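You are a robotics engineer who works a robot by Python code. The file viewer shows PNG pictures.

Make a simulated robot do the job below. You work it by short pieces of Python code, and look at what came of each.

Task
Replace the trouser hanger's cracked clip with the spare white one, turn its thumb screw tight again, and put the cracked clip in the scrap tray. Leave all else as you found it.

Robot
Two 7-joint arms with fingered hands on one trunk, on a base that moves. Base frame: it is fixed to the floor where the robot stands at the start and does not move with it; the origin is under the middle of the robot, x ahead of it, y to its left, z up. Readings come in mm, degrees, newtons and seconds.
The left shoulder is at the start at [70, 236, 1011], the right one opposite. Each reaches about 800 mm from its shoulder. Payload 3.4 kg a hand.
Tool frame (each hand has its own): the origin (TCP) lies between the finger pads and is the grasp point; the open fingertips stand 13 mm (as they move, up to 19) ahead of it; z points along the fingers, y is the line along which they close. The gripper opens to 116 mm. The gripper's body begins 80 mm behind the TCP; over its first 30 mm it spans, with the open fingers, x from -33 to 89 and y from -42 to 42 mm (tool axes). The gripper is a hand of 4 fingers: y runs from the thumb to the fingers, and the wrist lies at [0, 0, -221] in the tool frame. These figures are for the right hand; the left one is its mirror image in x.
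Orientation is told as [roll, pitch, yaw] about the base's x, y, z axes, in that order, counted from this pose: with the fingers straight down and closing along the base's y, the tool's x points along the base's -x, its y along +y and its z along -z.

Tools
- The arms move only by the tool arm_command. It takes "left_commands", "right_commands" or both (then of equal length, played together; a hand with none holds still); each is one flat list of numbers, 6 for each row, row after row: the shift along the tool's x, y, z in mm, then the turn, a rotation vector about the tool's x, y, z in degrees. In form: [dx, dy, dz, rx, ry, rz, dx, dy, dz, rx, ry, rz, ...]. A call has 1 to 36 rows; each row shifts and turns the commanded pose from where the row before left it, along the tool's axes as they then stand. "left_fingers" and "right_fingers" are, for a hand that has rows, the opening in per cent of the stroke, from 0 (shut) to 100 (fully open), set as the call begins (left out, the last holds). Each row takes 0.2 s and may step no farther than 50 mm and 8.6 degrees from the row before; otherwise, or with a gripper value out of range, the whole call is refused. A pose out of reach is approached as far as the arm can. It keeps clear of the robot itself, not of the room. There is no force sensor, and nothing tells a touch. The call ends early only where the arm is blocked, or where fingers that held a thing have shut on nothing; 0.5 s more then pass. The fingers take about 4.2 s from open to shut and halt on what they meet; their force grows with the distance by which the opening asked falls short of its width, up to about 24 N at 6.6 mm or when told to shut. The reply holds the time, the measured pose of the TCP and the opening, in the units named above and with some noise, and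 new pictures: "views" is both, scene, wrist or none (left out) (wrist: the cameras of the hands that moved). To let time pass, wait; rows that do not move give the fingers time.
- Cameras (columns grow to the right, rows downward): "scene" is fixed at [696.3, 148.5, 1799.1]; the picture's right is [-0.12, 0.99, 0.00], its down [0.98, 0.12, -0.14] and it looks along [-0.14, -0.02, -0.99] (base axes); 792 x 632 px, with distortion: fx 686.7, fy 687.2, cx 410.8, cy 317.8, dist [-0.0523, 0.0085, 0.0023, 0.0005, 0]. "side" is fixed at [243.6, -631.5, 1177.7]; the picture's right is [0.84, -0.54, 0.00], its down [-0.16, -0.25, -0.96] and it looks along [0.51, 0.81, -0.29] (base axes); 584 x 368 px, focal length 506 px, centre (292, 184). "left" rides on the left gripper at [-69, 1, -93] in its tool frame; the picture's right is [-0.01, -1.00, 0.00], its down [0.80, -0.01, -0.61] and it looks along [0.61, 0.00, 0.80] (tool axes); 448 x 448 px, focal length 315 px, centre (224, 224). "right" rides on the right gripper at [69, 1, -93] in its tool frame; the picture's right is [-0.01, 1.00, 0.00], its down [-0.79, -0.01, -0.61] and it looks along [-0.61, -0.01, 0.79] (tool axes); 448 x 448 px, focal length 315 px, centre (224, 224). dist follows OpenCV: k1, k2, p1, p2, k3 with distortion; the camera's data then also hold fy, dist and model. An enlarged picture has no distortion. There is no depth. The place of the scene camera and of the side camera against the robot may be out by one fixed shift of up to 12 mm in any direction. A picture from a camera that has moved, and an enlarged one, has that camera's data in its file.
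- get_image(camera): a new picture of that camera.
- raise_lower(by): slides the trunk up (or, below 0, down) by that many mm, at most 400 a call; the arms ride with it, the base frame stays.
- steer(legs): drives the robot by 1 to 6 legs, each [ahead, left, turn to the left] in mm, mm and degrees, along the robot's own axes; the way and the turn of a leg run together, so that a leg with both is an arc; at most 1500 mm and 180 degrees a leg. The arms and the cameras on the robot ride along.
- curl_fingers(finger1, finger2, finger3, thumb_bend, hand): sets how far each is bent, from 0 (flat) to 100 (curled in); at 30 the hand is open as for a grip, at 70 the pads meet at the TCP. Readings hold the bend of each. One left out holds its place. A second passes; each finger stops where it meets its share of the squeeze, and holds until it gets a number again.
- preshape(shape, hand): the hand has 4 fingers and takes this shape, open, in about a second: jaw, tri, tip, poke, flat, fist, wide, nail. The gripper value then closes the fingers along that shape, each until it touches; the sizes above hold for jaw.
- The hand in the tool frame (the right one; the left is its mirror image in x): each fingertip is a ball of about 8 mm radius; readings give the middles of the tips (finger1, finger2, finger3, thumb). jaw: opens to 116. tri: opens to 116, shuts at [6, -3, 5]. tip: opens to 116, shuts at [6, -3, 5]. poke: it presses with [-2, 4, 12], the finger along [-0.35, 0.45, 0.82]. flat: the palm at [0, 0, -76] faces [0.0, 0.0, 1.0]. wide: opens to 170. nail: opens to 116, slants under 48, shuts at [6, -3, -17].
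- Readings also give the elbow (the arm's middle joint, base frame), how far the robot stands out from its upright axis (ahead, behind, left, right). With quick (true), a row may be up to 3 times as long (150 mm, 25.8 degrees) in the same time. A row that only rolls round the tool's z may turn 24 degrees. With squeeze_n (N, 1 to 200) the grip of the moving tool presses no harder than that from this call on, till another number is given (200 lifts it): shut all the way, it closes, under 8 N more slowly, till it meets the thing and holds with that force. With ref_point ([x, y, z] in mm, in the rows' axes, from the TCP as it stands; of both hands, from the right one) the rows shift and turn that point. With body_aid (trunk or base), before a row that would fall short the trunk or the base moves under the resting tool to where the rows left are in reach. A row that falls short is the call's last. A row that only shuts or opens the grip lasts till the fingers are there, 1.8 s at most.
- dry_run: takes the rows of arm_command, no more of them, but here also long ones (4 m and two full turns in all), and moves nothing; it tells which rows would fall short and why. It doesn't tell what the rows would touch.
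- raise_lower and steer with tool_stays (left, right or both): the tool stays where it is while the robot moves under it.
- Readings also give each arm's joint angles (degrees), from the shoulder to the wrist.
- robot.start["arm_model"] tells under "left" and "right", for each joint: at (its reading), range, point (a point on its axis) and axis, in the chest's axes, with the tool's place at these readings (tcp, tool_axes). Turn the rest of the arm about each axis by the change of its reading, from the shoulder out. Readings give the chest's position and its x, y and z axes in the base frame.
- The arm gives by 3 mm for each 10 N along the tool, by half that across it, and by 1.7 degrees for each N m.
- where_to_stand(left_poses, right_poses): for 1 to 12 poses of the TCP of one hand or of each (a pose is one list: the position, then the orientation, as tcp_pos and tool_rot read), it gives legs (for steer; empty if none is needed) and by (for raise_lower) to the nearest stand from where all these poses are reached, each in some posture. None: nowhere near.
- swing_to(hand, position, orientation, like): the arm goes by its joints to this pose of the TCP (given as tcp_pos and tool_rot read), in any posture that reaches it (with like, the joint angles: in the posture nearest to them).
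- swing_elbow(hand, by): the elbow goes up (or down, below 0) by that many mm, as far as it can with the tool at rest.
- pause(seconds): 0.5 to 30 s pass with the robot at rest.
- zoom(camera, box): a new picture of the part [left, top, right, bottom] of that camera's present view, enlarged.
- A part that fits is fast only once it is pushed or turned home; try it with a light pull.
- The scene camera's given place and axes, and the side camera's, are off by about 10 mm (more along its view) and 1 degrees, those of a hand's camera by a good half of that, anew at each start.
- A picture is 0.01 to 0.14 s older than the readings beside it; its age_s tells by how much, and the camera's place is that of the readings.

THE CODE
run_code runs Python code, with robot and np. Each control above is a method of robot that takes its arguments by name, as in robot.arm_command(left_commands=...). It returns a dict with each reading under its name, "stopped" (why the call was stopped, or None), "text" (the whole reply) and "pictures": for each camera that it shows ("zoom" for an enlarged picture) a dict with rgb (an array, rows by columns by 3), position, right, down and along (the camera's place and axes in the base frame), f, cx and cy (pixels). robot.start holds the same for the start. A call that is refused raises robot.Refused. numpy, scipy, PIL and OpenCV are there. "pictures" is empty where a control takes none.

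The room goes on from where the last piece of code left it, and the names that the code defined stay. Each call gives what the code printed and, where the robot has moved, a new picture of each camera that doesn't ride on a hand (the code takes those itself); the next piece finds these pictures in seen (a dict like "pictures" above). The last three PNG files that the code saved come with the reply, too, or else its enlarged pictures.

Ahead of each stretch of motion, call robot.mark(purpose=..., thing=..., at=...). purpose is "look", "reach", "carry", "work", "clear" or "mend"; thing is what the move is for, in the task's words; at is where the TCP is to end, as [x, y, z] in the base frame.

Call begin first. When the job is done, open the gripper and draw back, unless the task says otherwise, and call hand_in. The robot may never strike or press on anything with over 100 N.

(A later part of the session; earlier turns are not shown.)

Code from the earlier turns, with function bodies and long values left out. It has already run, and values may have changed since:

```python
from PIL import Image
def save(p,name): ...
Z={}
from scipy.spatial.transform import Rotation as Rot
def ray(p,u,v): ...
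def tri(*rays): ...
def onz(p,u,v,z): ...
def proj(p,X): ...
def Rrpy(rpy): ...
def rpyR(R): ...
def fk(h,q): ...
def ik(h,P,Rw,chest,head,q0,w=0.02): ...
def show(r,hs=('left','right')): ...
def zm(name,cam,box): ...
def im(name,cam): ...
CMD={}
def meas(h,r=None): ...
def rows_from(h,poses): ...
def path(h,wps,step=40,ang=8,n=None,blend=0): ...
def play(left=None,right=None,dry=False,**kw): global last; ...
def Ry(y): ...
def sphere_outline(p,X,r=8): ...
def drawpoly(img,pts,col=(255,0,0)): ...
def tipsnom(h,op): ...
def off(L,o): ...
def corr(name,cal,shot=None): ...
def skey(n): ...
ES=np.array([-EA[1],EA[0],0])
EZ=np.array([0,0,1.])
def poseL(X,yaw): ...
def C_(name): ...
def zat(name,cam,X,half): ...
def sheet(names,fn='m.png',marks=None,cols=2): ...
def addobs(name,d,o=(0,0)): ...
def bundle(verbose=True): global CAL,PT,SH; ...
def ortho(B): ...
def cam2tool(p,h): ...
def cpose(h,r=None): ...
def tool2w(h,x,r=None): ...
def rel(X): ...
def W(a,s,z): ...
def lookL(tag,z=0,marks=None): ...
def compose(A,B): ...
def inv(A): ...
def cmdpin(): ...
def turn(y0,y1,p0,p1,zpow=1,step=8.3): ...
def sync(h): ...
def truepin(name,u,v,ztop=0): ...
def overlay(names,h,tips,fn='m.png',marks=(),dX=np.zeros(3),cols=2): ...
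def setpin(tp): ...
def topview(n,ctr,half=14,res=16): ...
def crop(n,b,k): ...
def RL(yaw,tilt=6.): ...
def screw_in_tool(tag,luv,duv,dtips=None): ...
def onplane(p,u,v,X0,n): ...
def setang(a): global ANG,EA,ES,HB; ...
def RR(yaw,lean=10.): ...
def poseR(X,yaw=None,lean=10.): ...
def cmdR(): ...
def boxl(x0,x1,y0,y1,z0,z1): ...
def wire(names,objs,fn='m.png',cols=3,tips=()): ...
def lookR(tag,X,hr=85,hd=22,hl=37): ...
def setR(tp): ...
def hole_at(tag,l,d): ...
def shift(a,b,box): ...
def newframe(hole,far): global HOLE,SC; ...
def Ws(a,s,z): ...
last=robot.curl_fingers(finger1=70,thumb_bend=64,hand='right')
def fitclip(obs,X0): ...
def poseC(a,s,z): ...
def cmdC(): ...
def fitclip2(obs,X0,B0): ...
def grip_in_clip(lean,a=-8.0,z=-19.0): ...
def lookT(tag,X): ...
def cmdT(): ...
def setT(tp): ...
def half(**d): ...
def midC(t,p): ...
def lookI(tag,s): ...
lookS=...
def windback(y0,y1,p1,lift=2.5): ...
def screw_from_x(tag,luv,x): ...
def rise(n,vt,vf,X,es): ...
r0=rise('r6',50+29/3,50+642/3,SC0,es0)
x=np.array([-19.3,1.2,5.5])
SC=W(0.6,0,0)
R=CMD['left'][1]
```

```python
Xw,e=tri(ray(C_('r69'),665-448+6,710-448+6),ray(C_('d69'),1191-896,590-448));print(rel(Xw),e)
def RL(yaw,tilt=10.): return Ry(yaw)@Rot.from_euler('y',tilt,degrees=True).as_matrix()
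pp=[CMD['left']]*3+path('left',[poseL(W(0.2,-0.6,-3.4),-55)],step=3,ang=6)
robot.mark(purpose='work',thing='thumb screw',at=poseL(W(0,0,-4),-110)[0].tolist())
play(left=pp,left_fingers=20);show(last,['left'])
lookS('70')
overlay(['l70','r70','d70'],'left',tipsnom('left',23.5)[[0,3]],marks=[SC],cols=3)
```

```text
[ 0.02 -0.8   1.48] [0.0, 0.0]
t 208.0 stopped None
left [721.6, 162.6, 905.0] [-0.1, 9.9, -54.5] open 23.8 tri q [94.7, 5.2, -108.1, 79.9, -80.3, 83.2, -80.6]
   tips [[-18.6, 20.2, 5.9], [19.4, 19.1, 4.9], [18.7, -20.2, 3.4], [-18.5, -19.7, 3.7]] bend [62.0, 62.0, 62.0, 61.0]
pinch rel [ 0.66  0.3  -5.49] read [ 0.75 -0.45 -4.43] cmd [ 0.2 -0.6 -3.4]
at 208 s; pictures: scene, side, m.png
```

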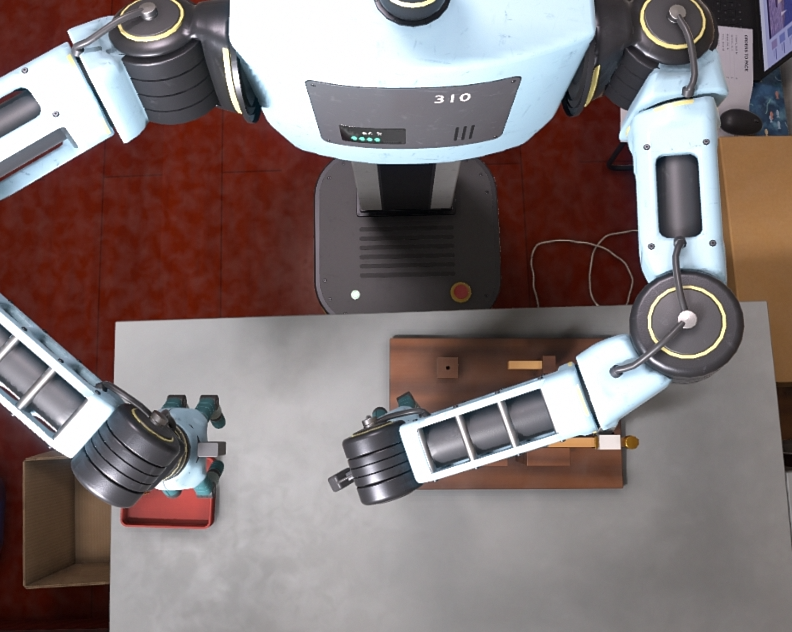

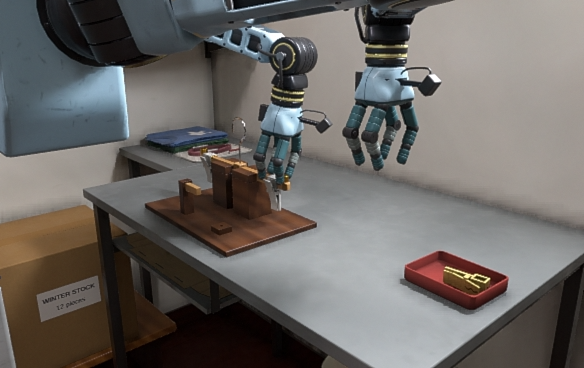

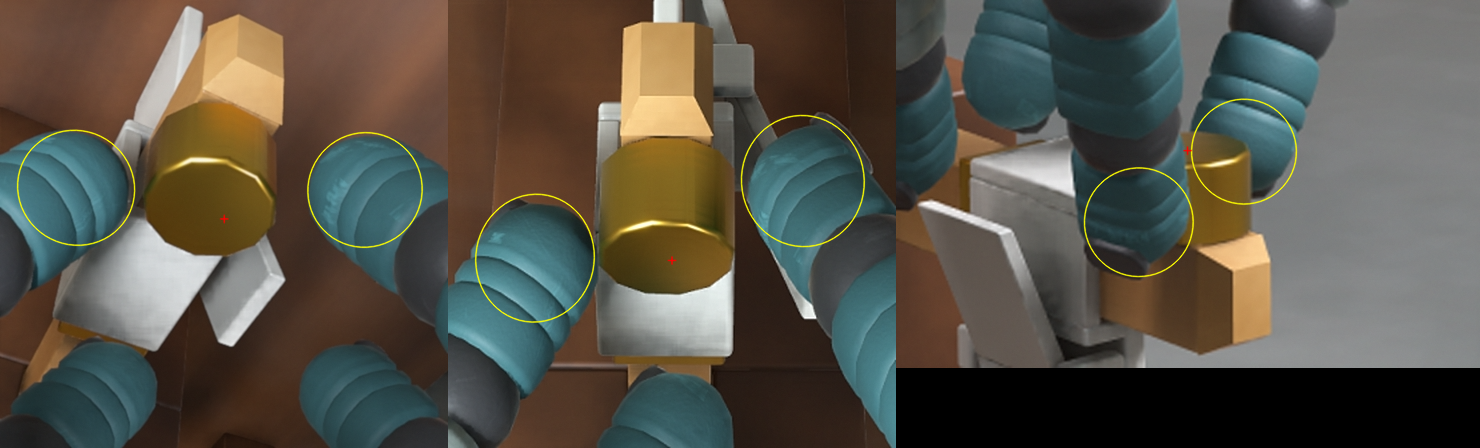

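```python
x,e=screw_in_tool('70',(210,206),(1190-896,146),(1188.5-896,175));print(x,e)
R=CMD['left'][1];CMD['left']=(SC-R@x,R);print(cmdpin())
play(left=[poseL(W(-0.3,0,-4.0),-55)]*5,left_fingers=0,squeeze_n=200);show(last,['left'])
lookS('71')
play(left=turn(-55,-77,cmdpin(),[-0.3,0,-4.2],step=5.5));lookS('72')
play(left=turn(-77,-97,cmdpin(),[-0.3,0,-4.3],step=5));show(last,['left']);lookS('73')
sheet(['l71','r71','d71','l73','r73','d73'],cols=3)
Image.fromarray(np.hstack([topview(n,SC) for n in['l71','l72','l73']])).save('a.png')
Image.fromarray(np.hstack([crop(n,[140,10,310,330],3) for n in['r71','r72','r73']])).save('b.png')
```

```text
[-18.3    1.29   1.2 ] [0.29, 0.29]
[-1.22 -0.23 -3.79]
t 210.4 stopped None
left [721.8, 164.4, 904.2] [-0.1, 10.0, -54.6] open 11.3 tri q [94.7, 5.1, -108.1, 79.7, -80.4, 83.2, -80.7]
   tips [[-18.8, 12.9, 4.1], [18.5, 4.4, 4.1], [18.6, -4.8, 2.6], [-18.1, -13.4, 2.3]] bend [67.0, 72.0, 72.0, 64.0]
pinch rel [ 1.02 -0.36 -4.87] read [ 1.15  1.31 -5.26] cmd [-0.3  0.  -4. ]
pinch rel [ 1.68 -0.62 -4.85] read [ 0.23 -0.06 -4.33] cmd [-0.3  0.  -4.2]
t 212.9 stopped None
left [734.6, 166.8, 903.6] [0.1, 9.7, -96.6] open 11.3 tri q [95.5, 6.1, -108.6, 84.0, -87.4, 81.1, -118.1]
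   tips [[-18.8, 12.9, 4.1], [18.5, 4.4, 4.1], [18.6, -4.8, 2.6], [-18.1, -13.4, 2.3]] bend [67.0, 72.0, 72.0, 64.0]
pinch rel [ 0.59 -0.56 -4.45] read [ 1.75  0.41 -5.76] cmd [-0.3  0.  -4.3]
at 213 s; pictures: scene, side, m.png, a.png, b.png
```

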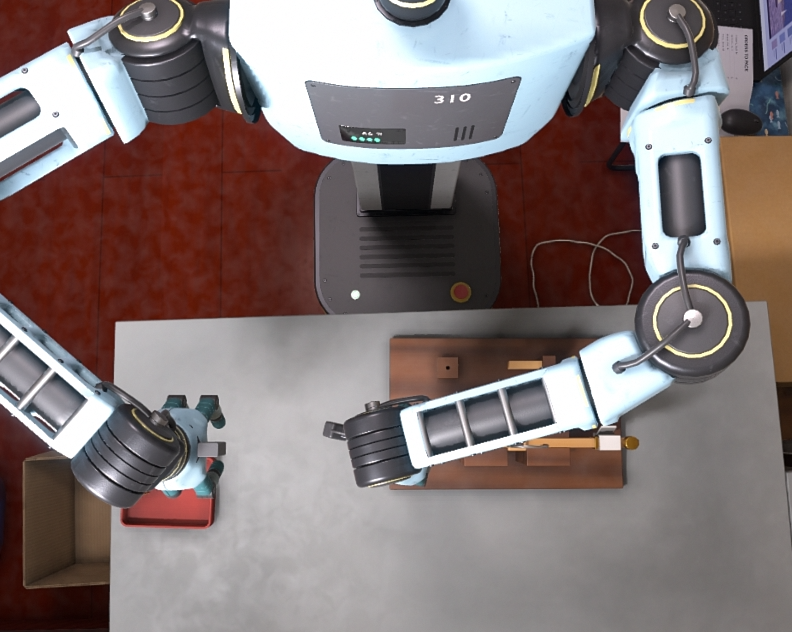

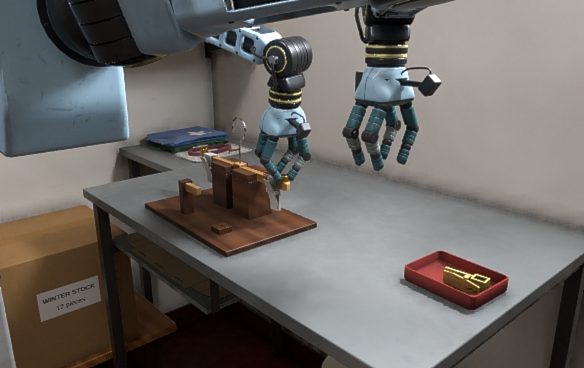

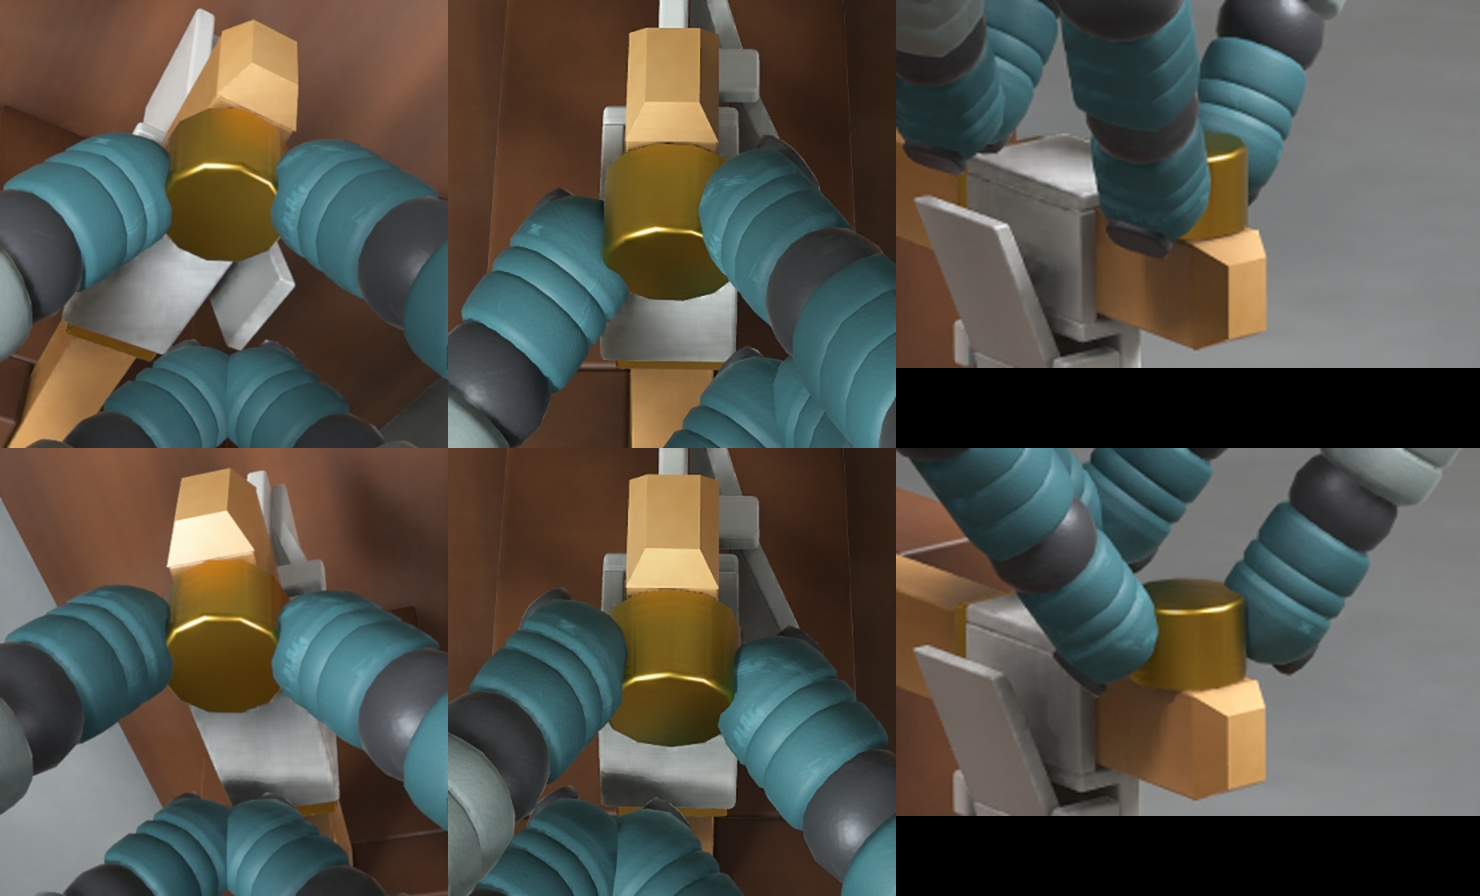

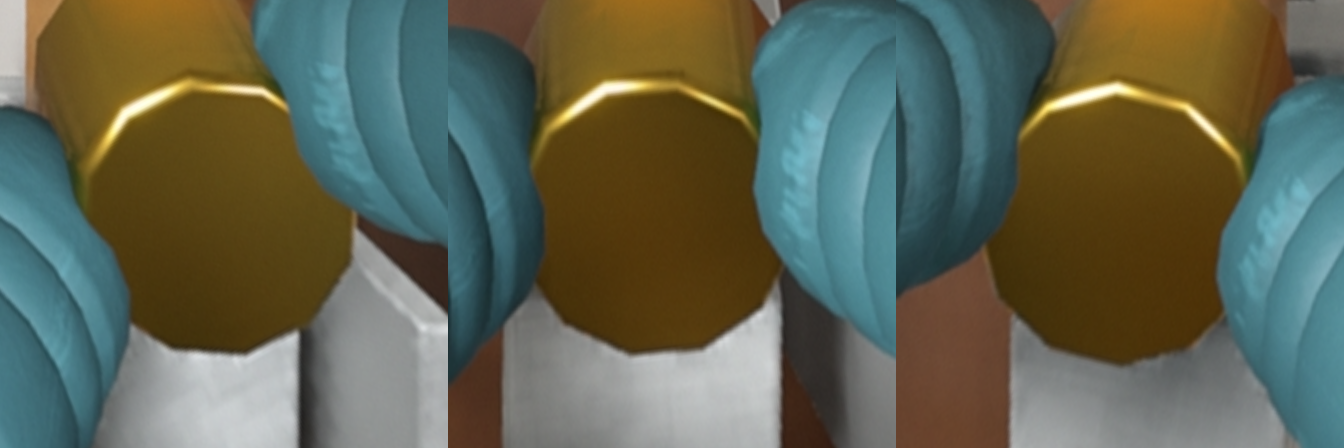

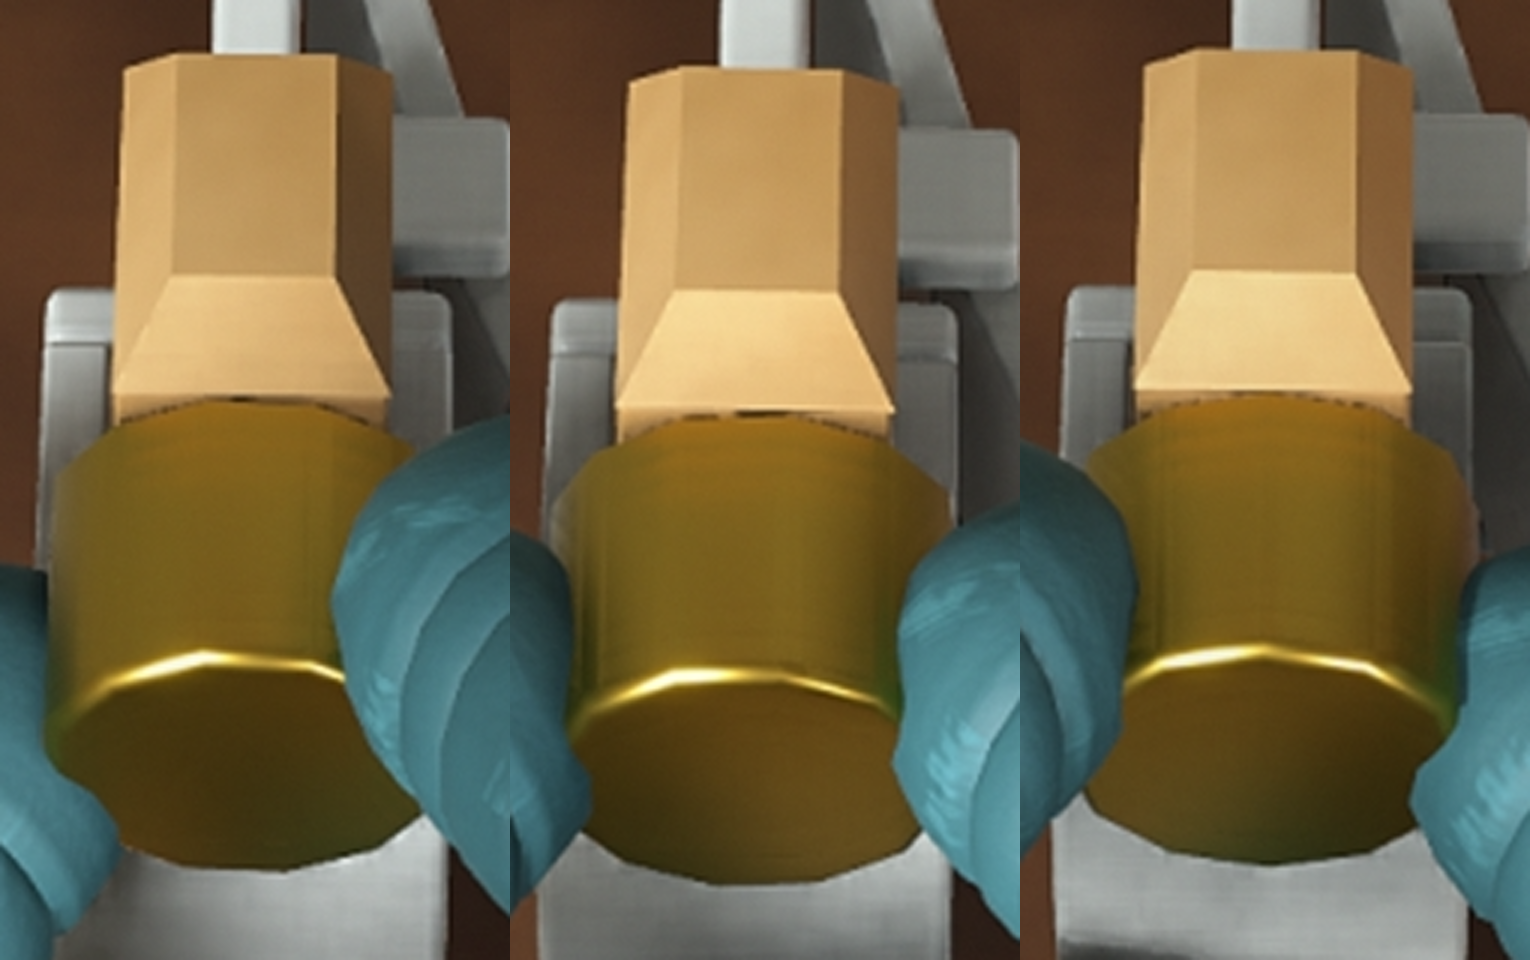

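```python
play(left=turn(-97,-110,cmdpin(),[-0.3,0,-4.3],step=4.5));show(last,['left']);lookS('74')
Image.fromarray(np.hstack([topview(n,SC) for n in['l73','l74']])).save('a.png')
Image.fromarray(np.hstack([crop(n,[140,10,310,330],3) for n in['r73','r74']])).save('b.png')
```

```text
t 213.9 stopped None
left [738.1, 165.9, 905.3] [0.2, 9.9, -109.1] open 11.3 tri q [95.9, 6.6, -108.6, 85.4, -89.2, 80.1, -129.5]
   tips [[-18.8, 12.9, 4.1], [18.5, 4.4, 4.1], [18.6, -4.8, 2.6], [-18.7, -15.3, 3.0]] bend [67.0, 72.0, 72.0, 64.0]
pinch rel [ 1.69  1.22 -2.75] read [ 1.55  0.38 -4.13] cmd [-0.3  0.  -4.3]
at 214 s; pictures: scene, side, m.png, a.png, b.png
```

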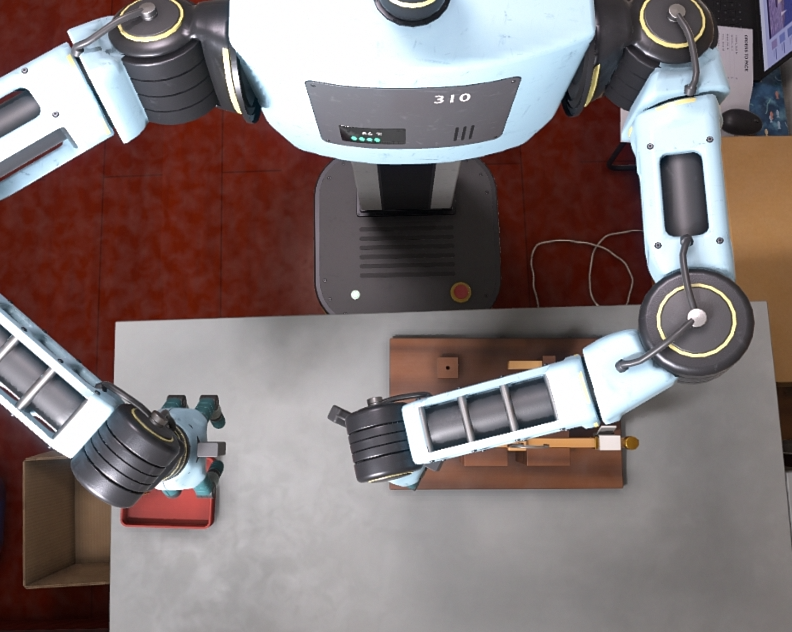

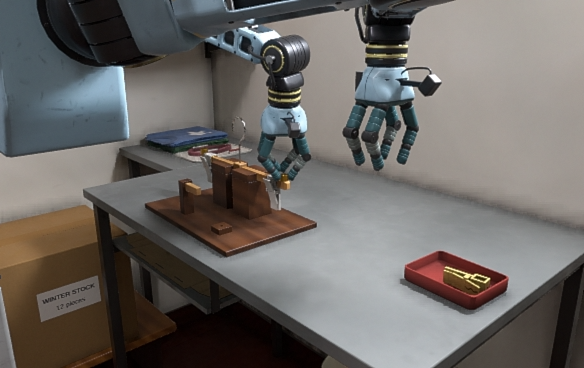

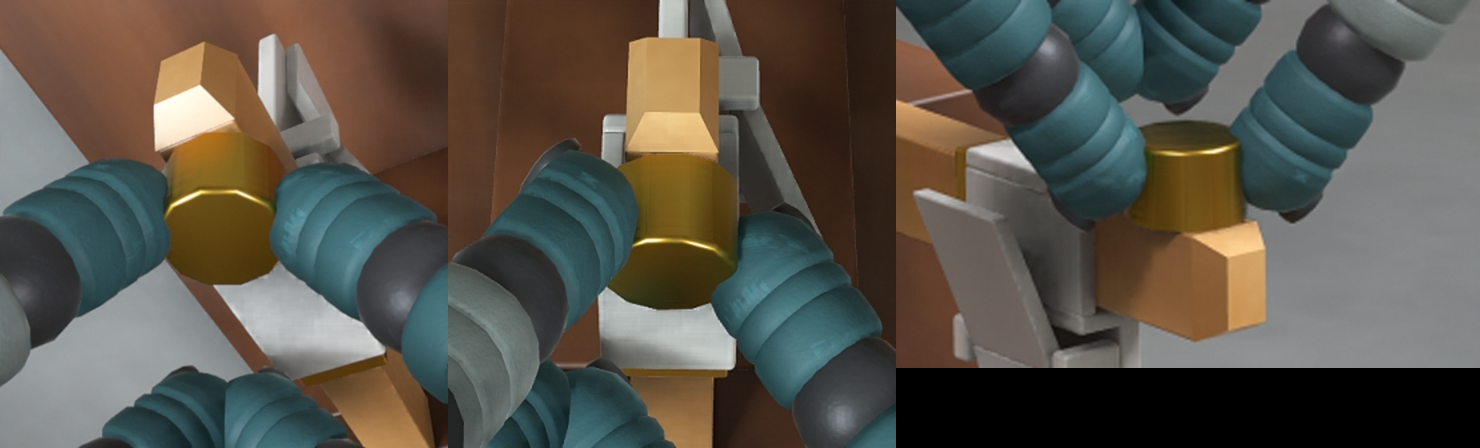

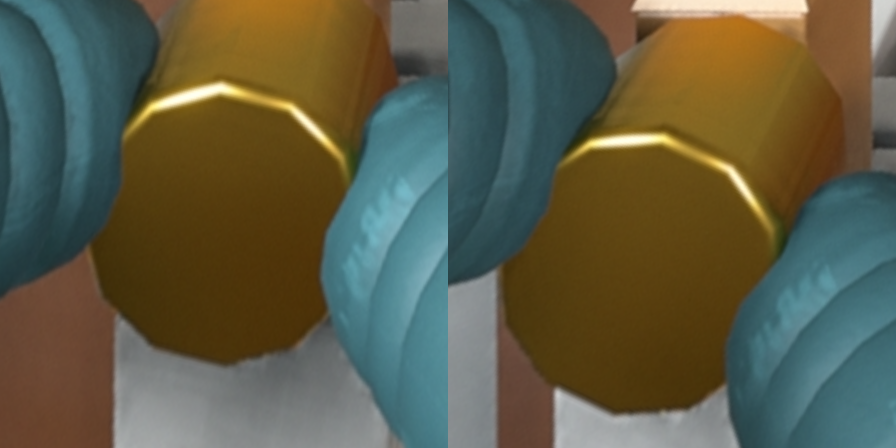

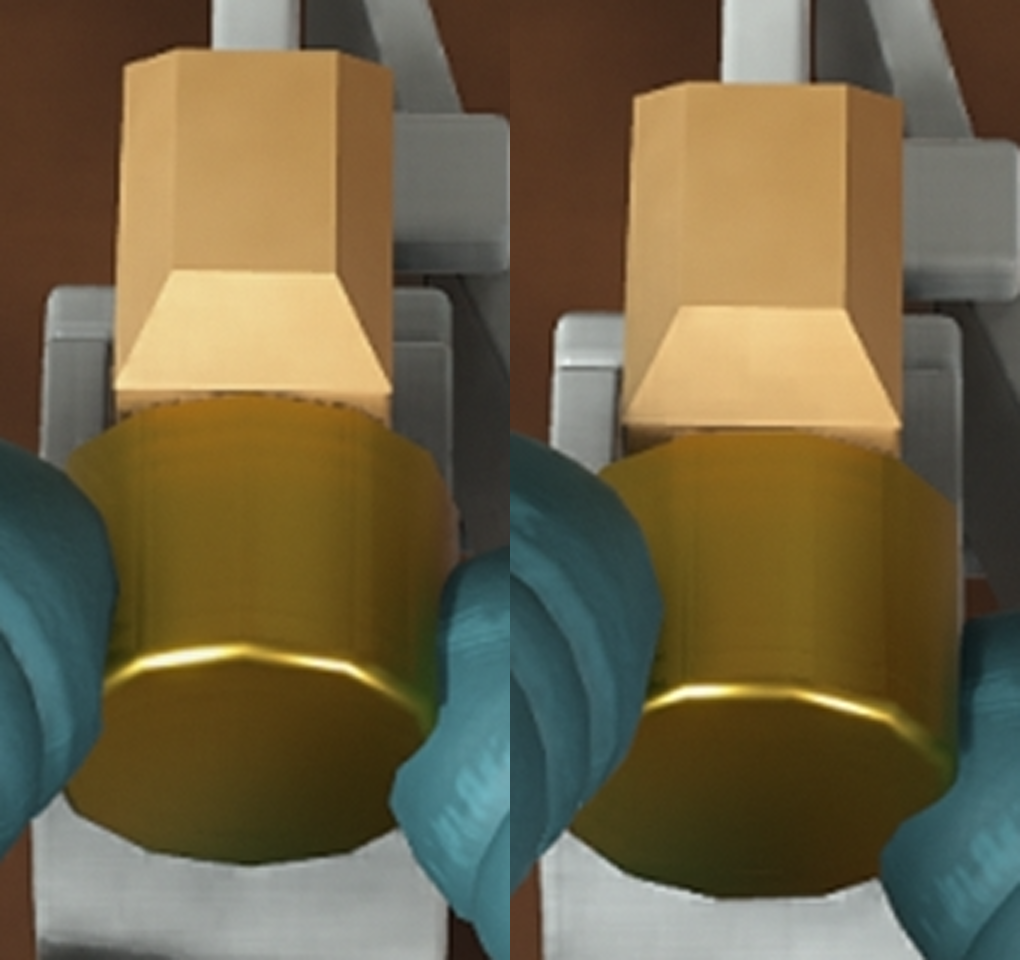

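```python
pp=[CMD['left']]*3+turn(-110,-55,cmdpin()+[0,0,0.3],[-0.6,-0.2,-4.0],step=8.3)
play(left=pp,left_fingers=20);show(last,['left'])
lookS('75')
overlay(['l75','r75','d75'],'left',tipsnom('left',23.5)[[0,3]],marks=[SC],cols=3)
```

```text
t 217.0 stopped None
left [720.9, 163.4, 905.2] [0.0, 9.7, -54.5] open 24.1 tri q [94.9, 5.2, -108.2, 80.3, -80.4, 83.0, -80.2]
   tips [[-18.5, 19.6, 3.9], [18.5, 19.3, 4.3], [18.9, -20.6, 4.8], [-19.1, -20.8, 4.1]] bend [62.0, 62.0, 62.0, 61.0]
pinch rel [-0.82 -0.19 -3.26] read [ 0.18  0.41 -4.17] cmd [-0.6 -0.2 -4. ]
at 217 s; pictures: scene, side, m.png
```

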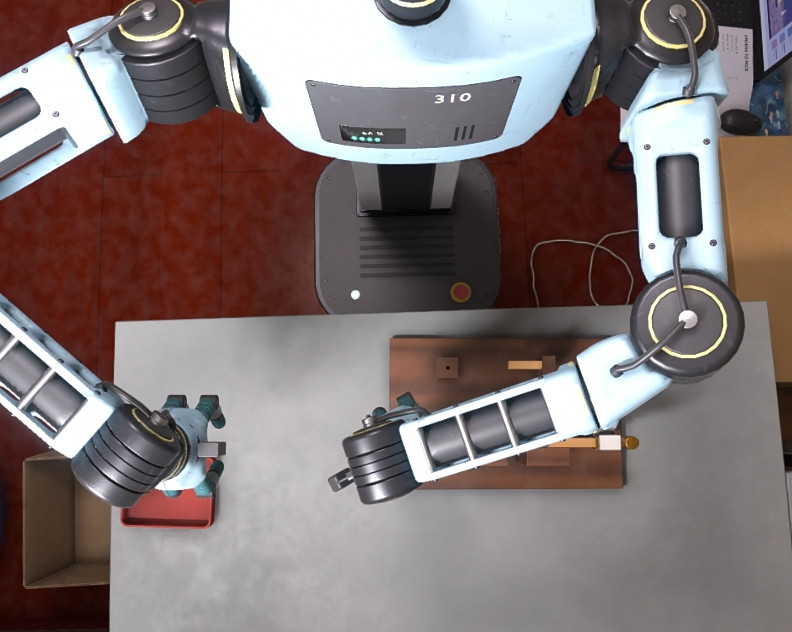

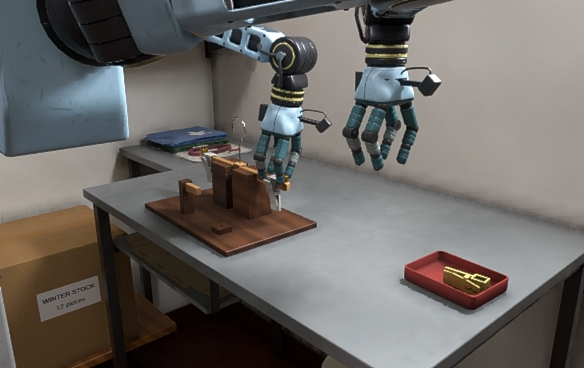

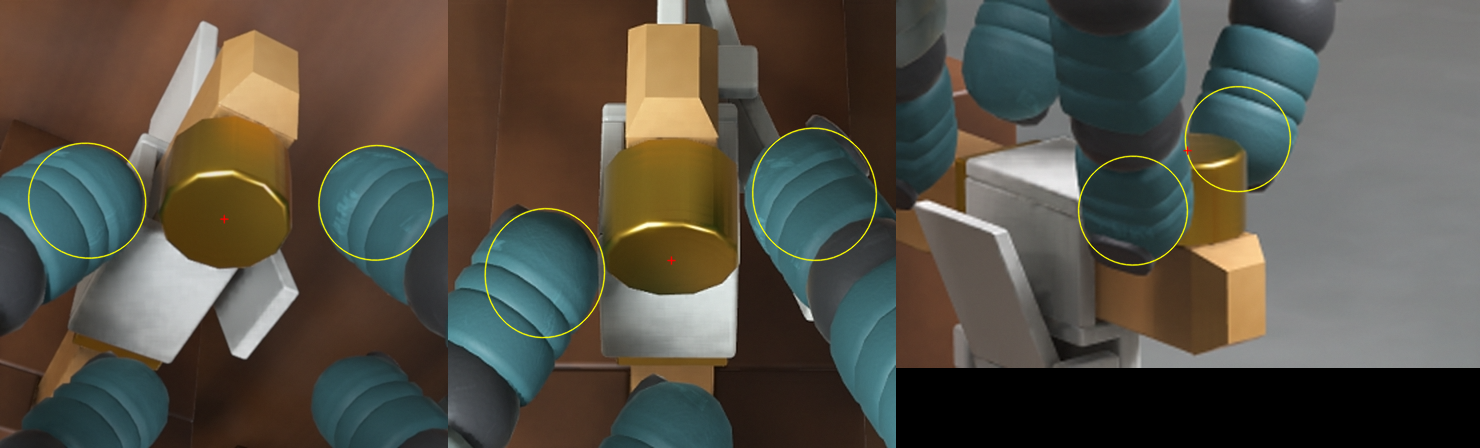

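```python
x,e=screw_in_tool('75',(226,219),(1186-896,148),(1190.5-896,171));print(x,e)
R=CMD['left'][1];CMD['left']=(SC-R@x,R);print(cmdpin())
play(left=[poseL(W(0,0,-4.2),-55)]*5,left_fingers=0);show(last,['left'])
lookS('76')
play(left=turn(-55,-73,cmdpin(),[0,0,-4.5],step=6));lookS('77')
play(left=turn(-73,-91,cmdpin(),[0,0,-4.7],step=6));show(last,['left']);lookS('78')
sheet(['l76','r76','d76','l78','r78','d78'],cols=3)
Image.fromarray(np.hstack([topview(n,SC) for n in['l76','l77','l78']])).save('a.png')
Image.fromarray(np.hstack([crop(n,[140,10,310,330],3) for n in['r76','r77','r78']])).save('b.png')
```

```text
[-17.74   0.7    2.13] [0.27, 0.27]
[-0.37 -0.58 -2.97]
t 218.5 stopped None
left [722.0, 163.8, 903.0] [0.0, 9.7, -54.5] open 11.2 tri q [94.7, 5.3, -108.3, 80.1, -80.6, 82.9, -80.5]
   tips [[-18.8, 12.7, 3.7], [19.6, 5.8, 3.8], [19.2, -3.7, 3.7], [-19.6, -14.7, 3.2]] bend [67.0, 71.0, 72.0, 64.0]
pinch rel [ 0.53 -0.58 -6.77] read [ 1.32  0.67 -6.37] cmd [ 0.   0.  -4.2]
pinch rel [ 0.05  1.2  -5.24] read [ 0.92 -0.26 -5.87] cmd [ 0.   0.  -4.5]
t 220.6 stopped None
left [732.1, 167.5, 904.2] [-0.1, 9.9, -90.6] open 11.4 tri q [95.2, 5.7, -108.6, 83.0, -86.4, 81.8, -112.8]
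   tips [[-18.8, 11.8, 3.6], [19.0, 5.9, 2.7], [19.2, -3.7, 3.7], [-19.8, -13.8, 2.3]] bend [67.0, 71.0, 72.0, 64.0]
pinch rel [ 0.19  0.32 -5.94] read [ 1.15  1.11 -5.23] cmd [ 0.   0.  -4.7]
at 221 s; pictures: scene, side, m.png, a.png, b.png
```

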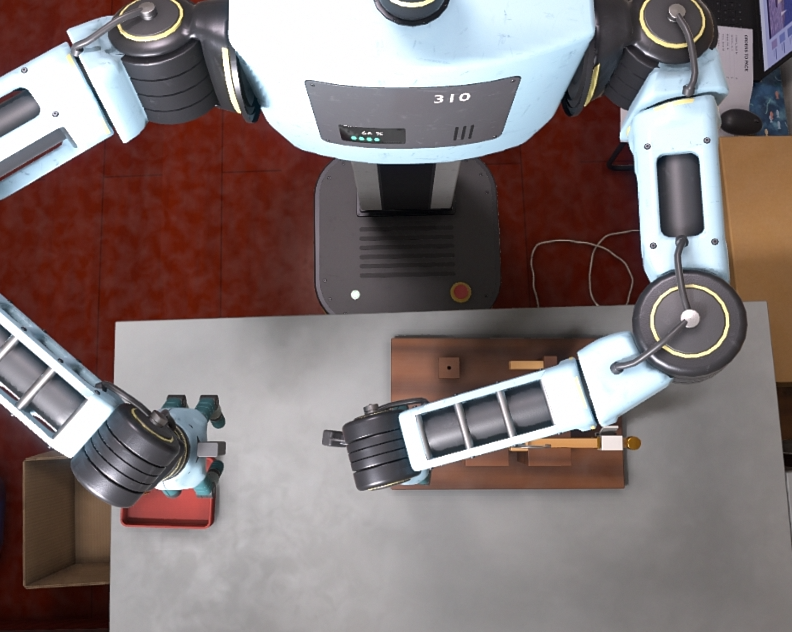

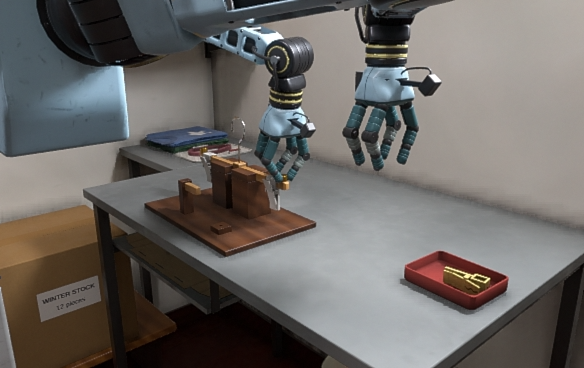

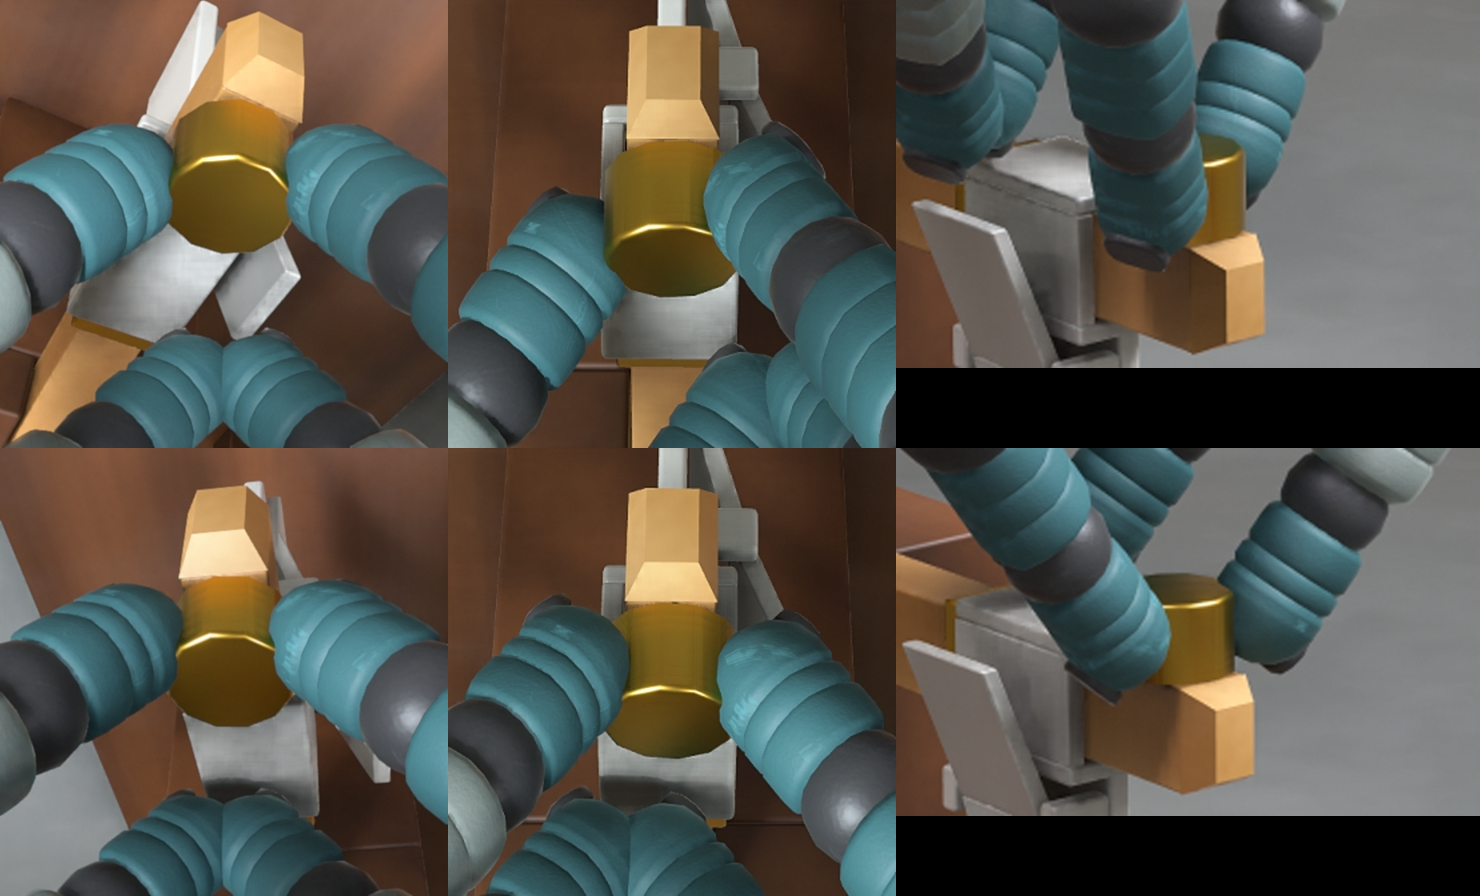

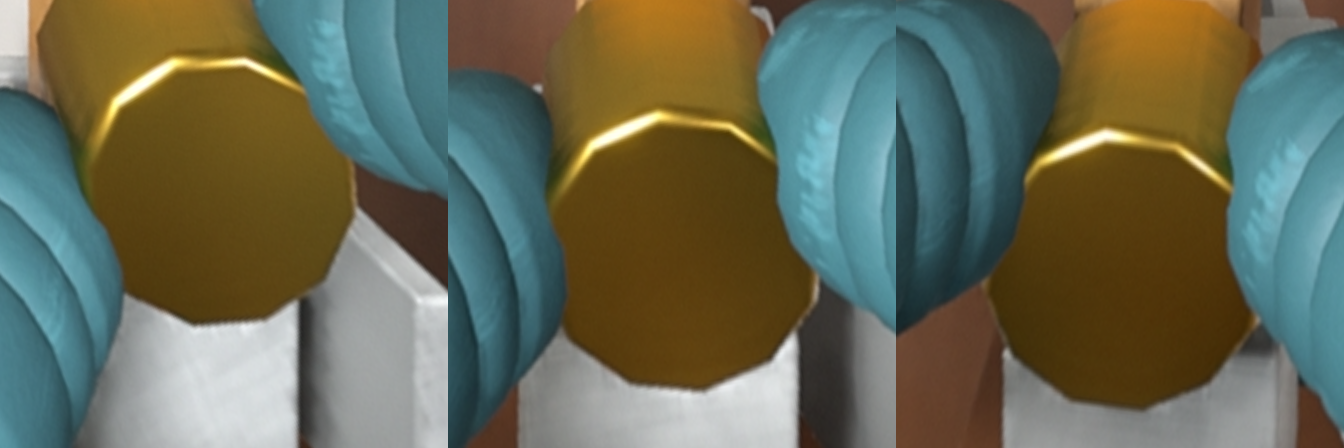

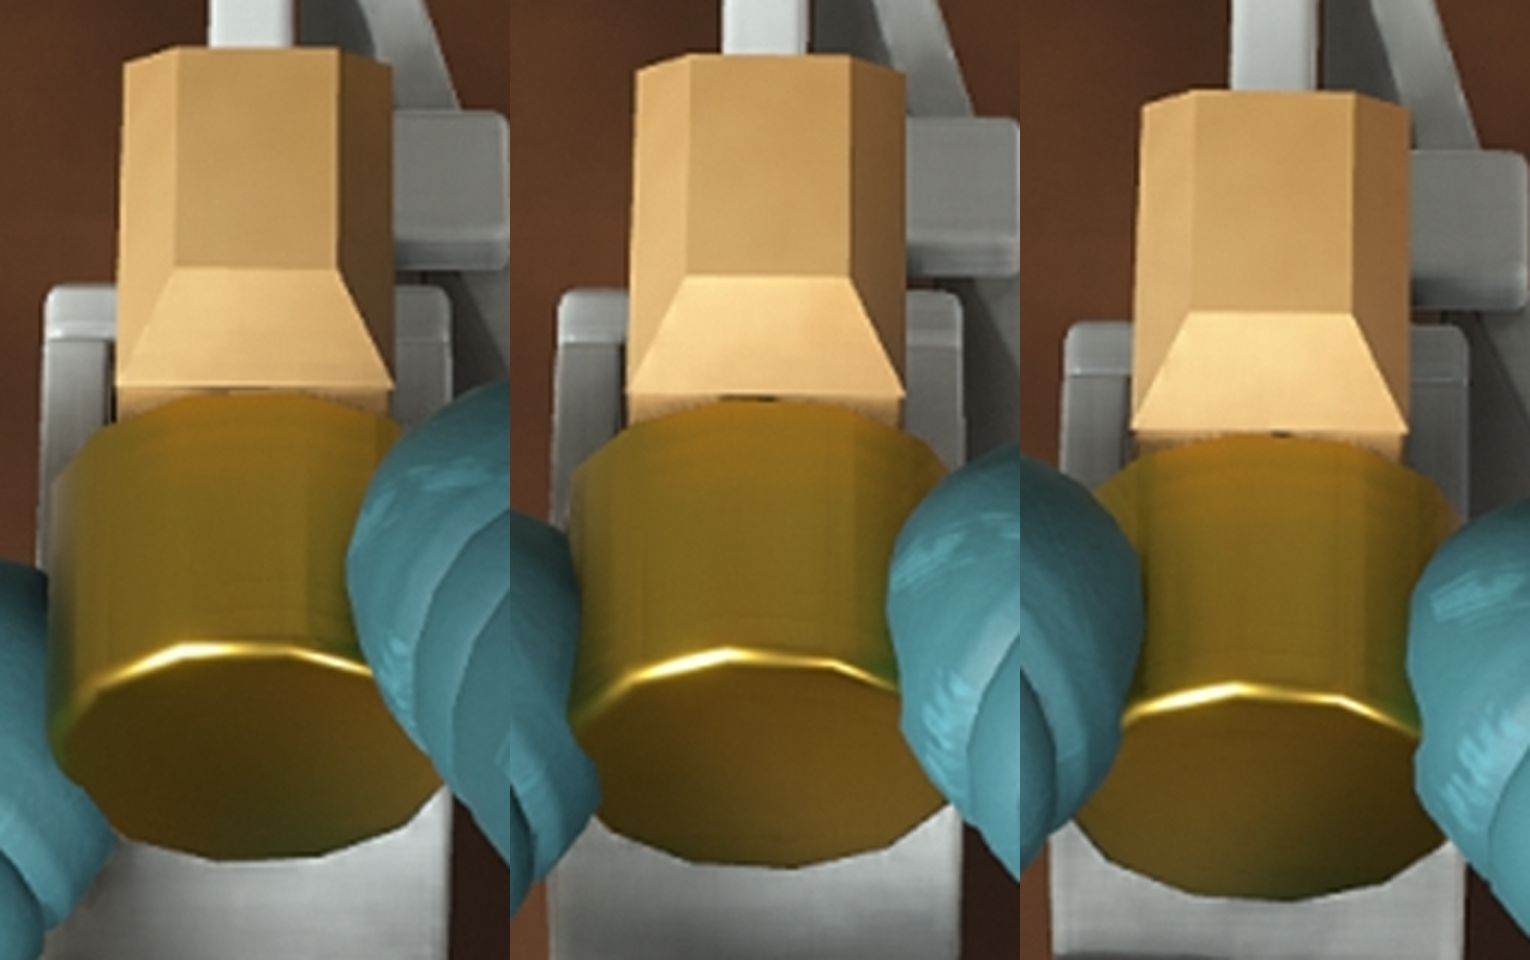

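```python
print('gap vs start',rise('r78',10+91/3,10+901/3,SC+ES*1.5,ES)-r0)
c=cmdpin();up=poseL(W(c[0],c[1]+0.5,22),-91)
END=(W(-80,10,140),Ry(-91))
robot.mark(purpose='clear',thing='thumb screw',at=END[0].tolist())
play(left=[CMD['left']]*5,left_fingers=24);show(last,['left'])
if last['left_opening']>22:
    pp=[poseL(W(c[0],c[1]+0.5,z),-91) for z in(1,10,22)]
    keep=CMD['left'];CMD['left']=up;pp+=path('left',[poseL(W(-10,0,70),-91),END],step=35,blend=25);CMD['left']=keep
    play(left=pp[:3]);play(left=pp[3:]+[END]*10,right=[],left_fingers=100,right_fingers=100);show(last)
    zm('sF','scene',[380,325,650,515]);zm('dF','side',[170,110,330,250]);zat('dF2','side',W(0,10,-18),22);zat('rF','right',W(0,2,-5),28);zm('dF3','side',[395,235,520,315])
    sheet(['dF','dF2','dF3','rF']);save(Z['sF'],'a.png');Image.fromarray(np.hstack([Z['s0']['rgb'],Z['sF']['rgb']])).save('b.png')
```

```text
gap vs start -0.1552685333865611
t 222.3 stopped None
left [731.9, 166.9, 904.2] [-0.1, 9.9, -90.7] open 27.1 tri q [95.2, 5.7, -108.6, 83.0, -86.4, 81.8, -113.1]
   tips [[-19.3, 22.1, 5.2], [18.9, 22.3, 5.6], [18.9, -21.4, 4.1], [-18.9, -21.5, 4.4]] bend [60.0, 60.0, 61.0, 61.0]
t 227.1 stopped None
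left [652.4, 152.5, 1039.1] [0.2, -0.3, -90.7] open 116.0 tri q [107.9, 19.1, -94.6, 106.9, -73.6, 86.0, -102.6]
   tips [[-19.3, 66.1, 4.9], [19.2, 66.4, 5.3], [19.0, -66.6, 5.1], [-19.1, -65.6, 4.9]] bend [30.0, 30.0, 30.0, 30.0]
right [759.9, -85.5, 984.6] [0.2, 0.0, 97.2] open 115.2 jaw q [110.3, 60.9, -110.8, 111.6, -82.1, 83.7, 49.8]
   tips [[18.8, 65.4, 4.5], [-19.2, 66.4, 4.6], [-20.0, -66.7, 4.1], [18.6, -66.1, 5.2]] bend [30.0, 30.0, 30.0, 30.0]
sF 1998.1 90.0 17.1 [ 696.3  148.5 1799.1]
dF 1328.8 402.4 194.5 [ 243.6 -631.5 1177.7]
dF3 2325.5 -469.3 -234.6 [ 243.6 -631.5 1177.7]
at 227 s; pictures: scene, side, m.png, a.png, b.png
```

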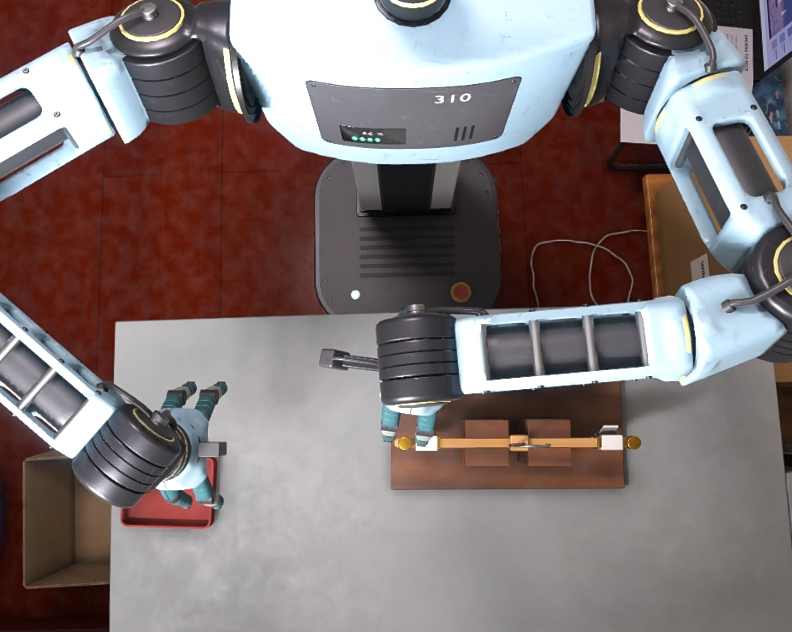

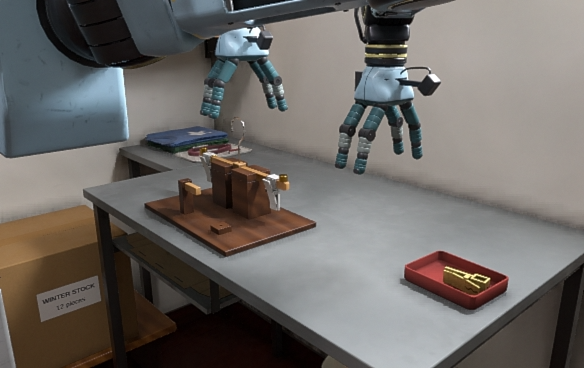

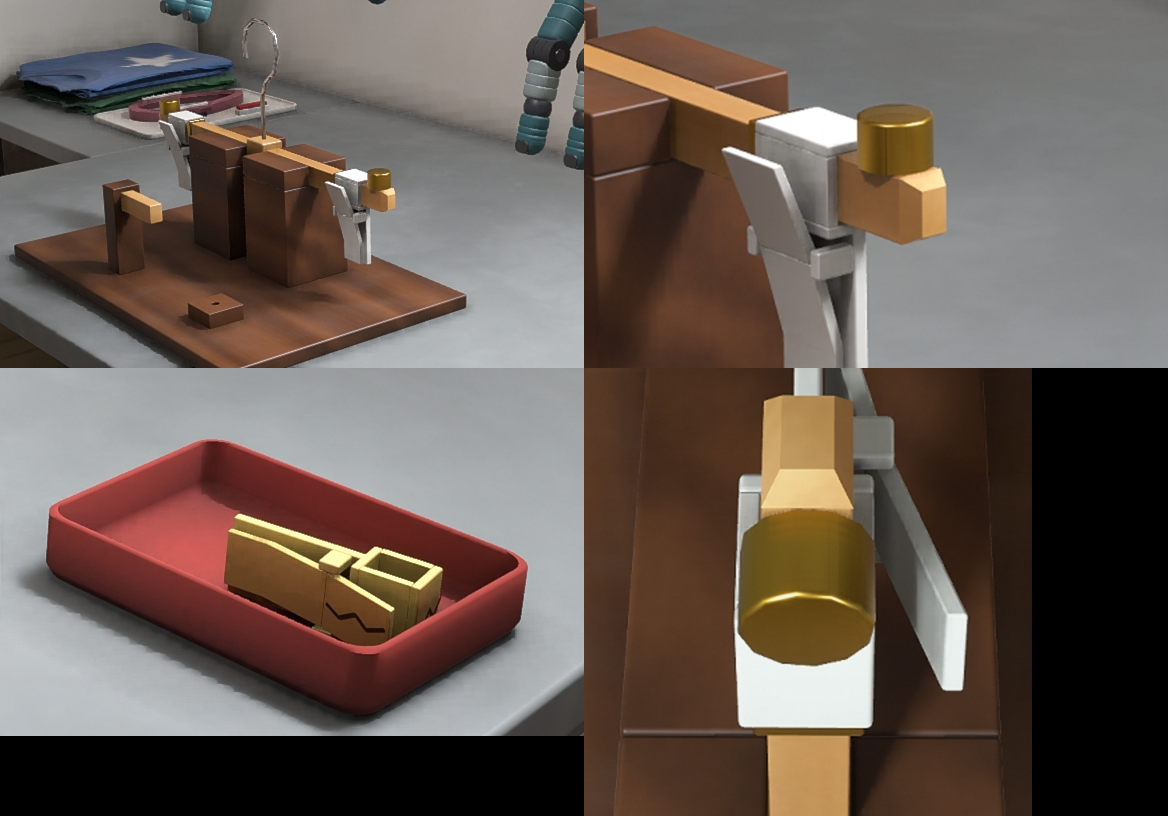

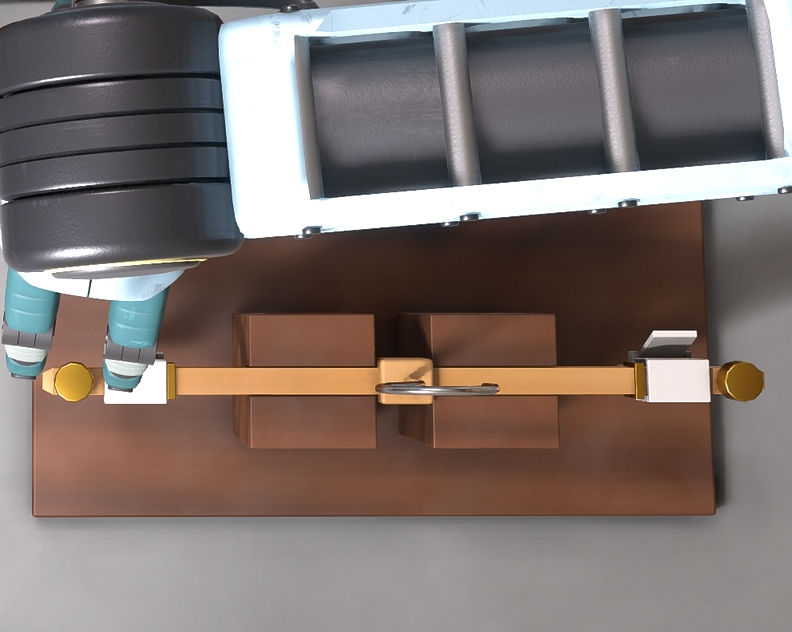

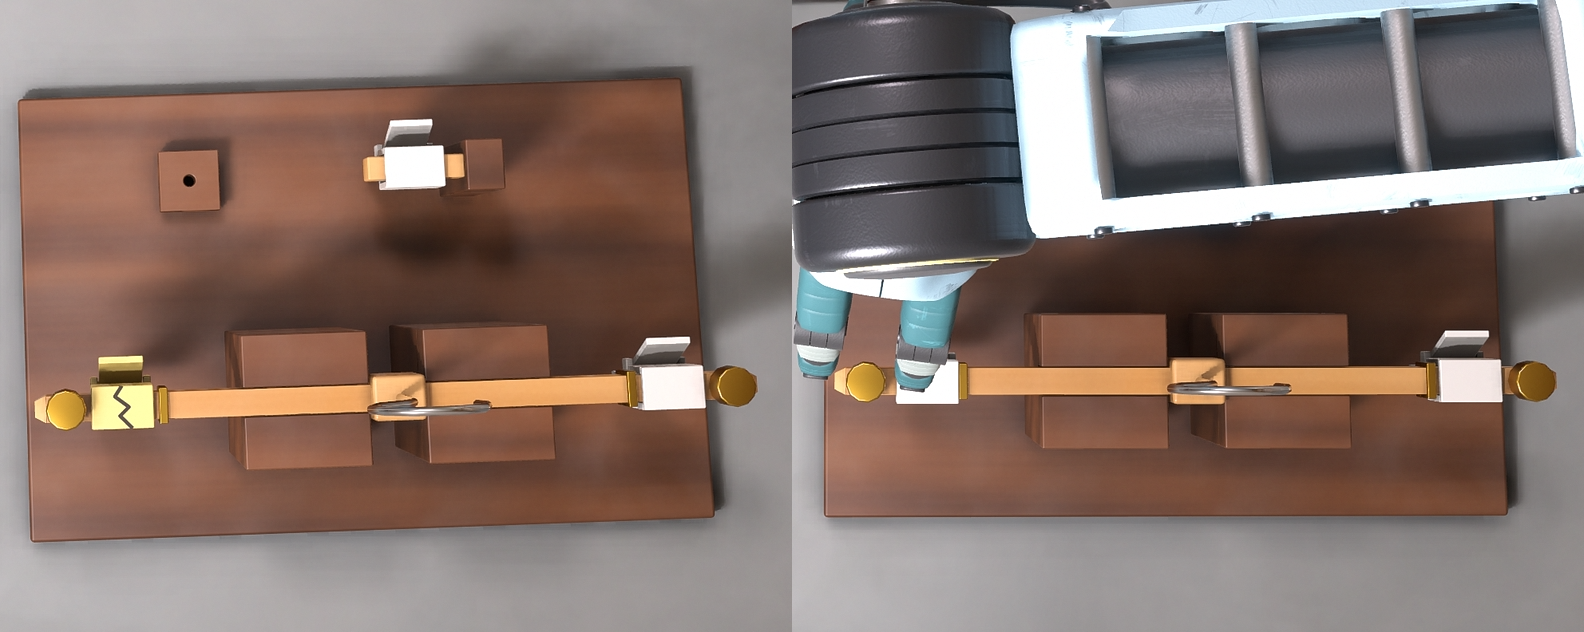

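Request:
hand_in()

```text
Handed in.
```

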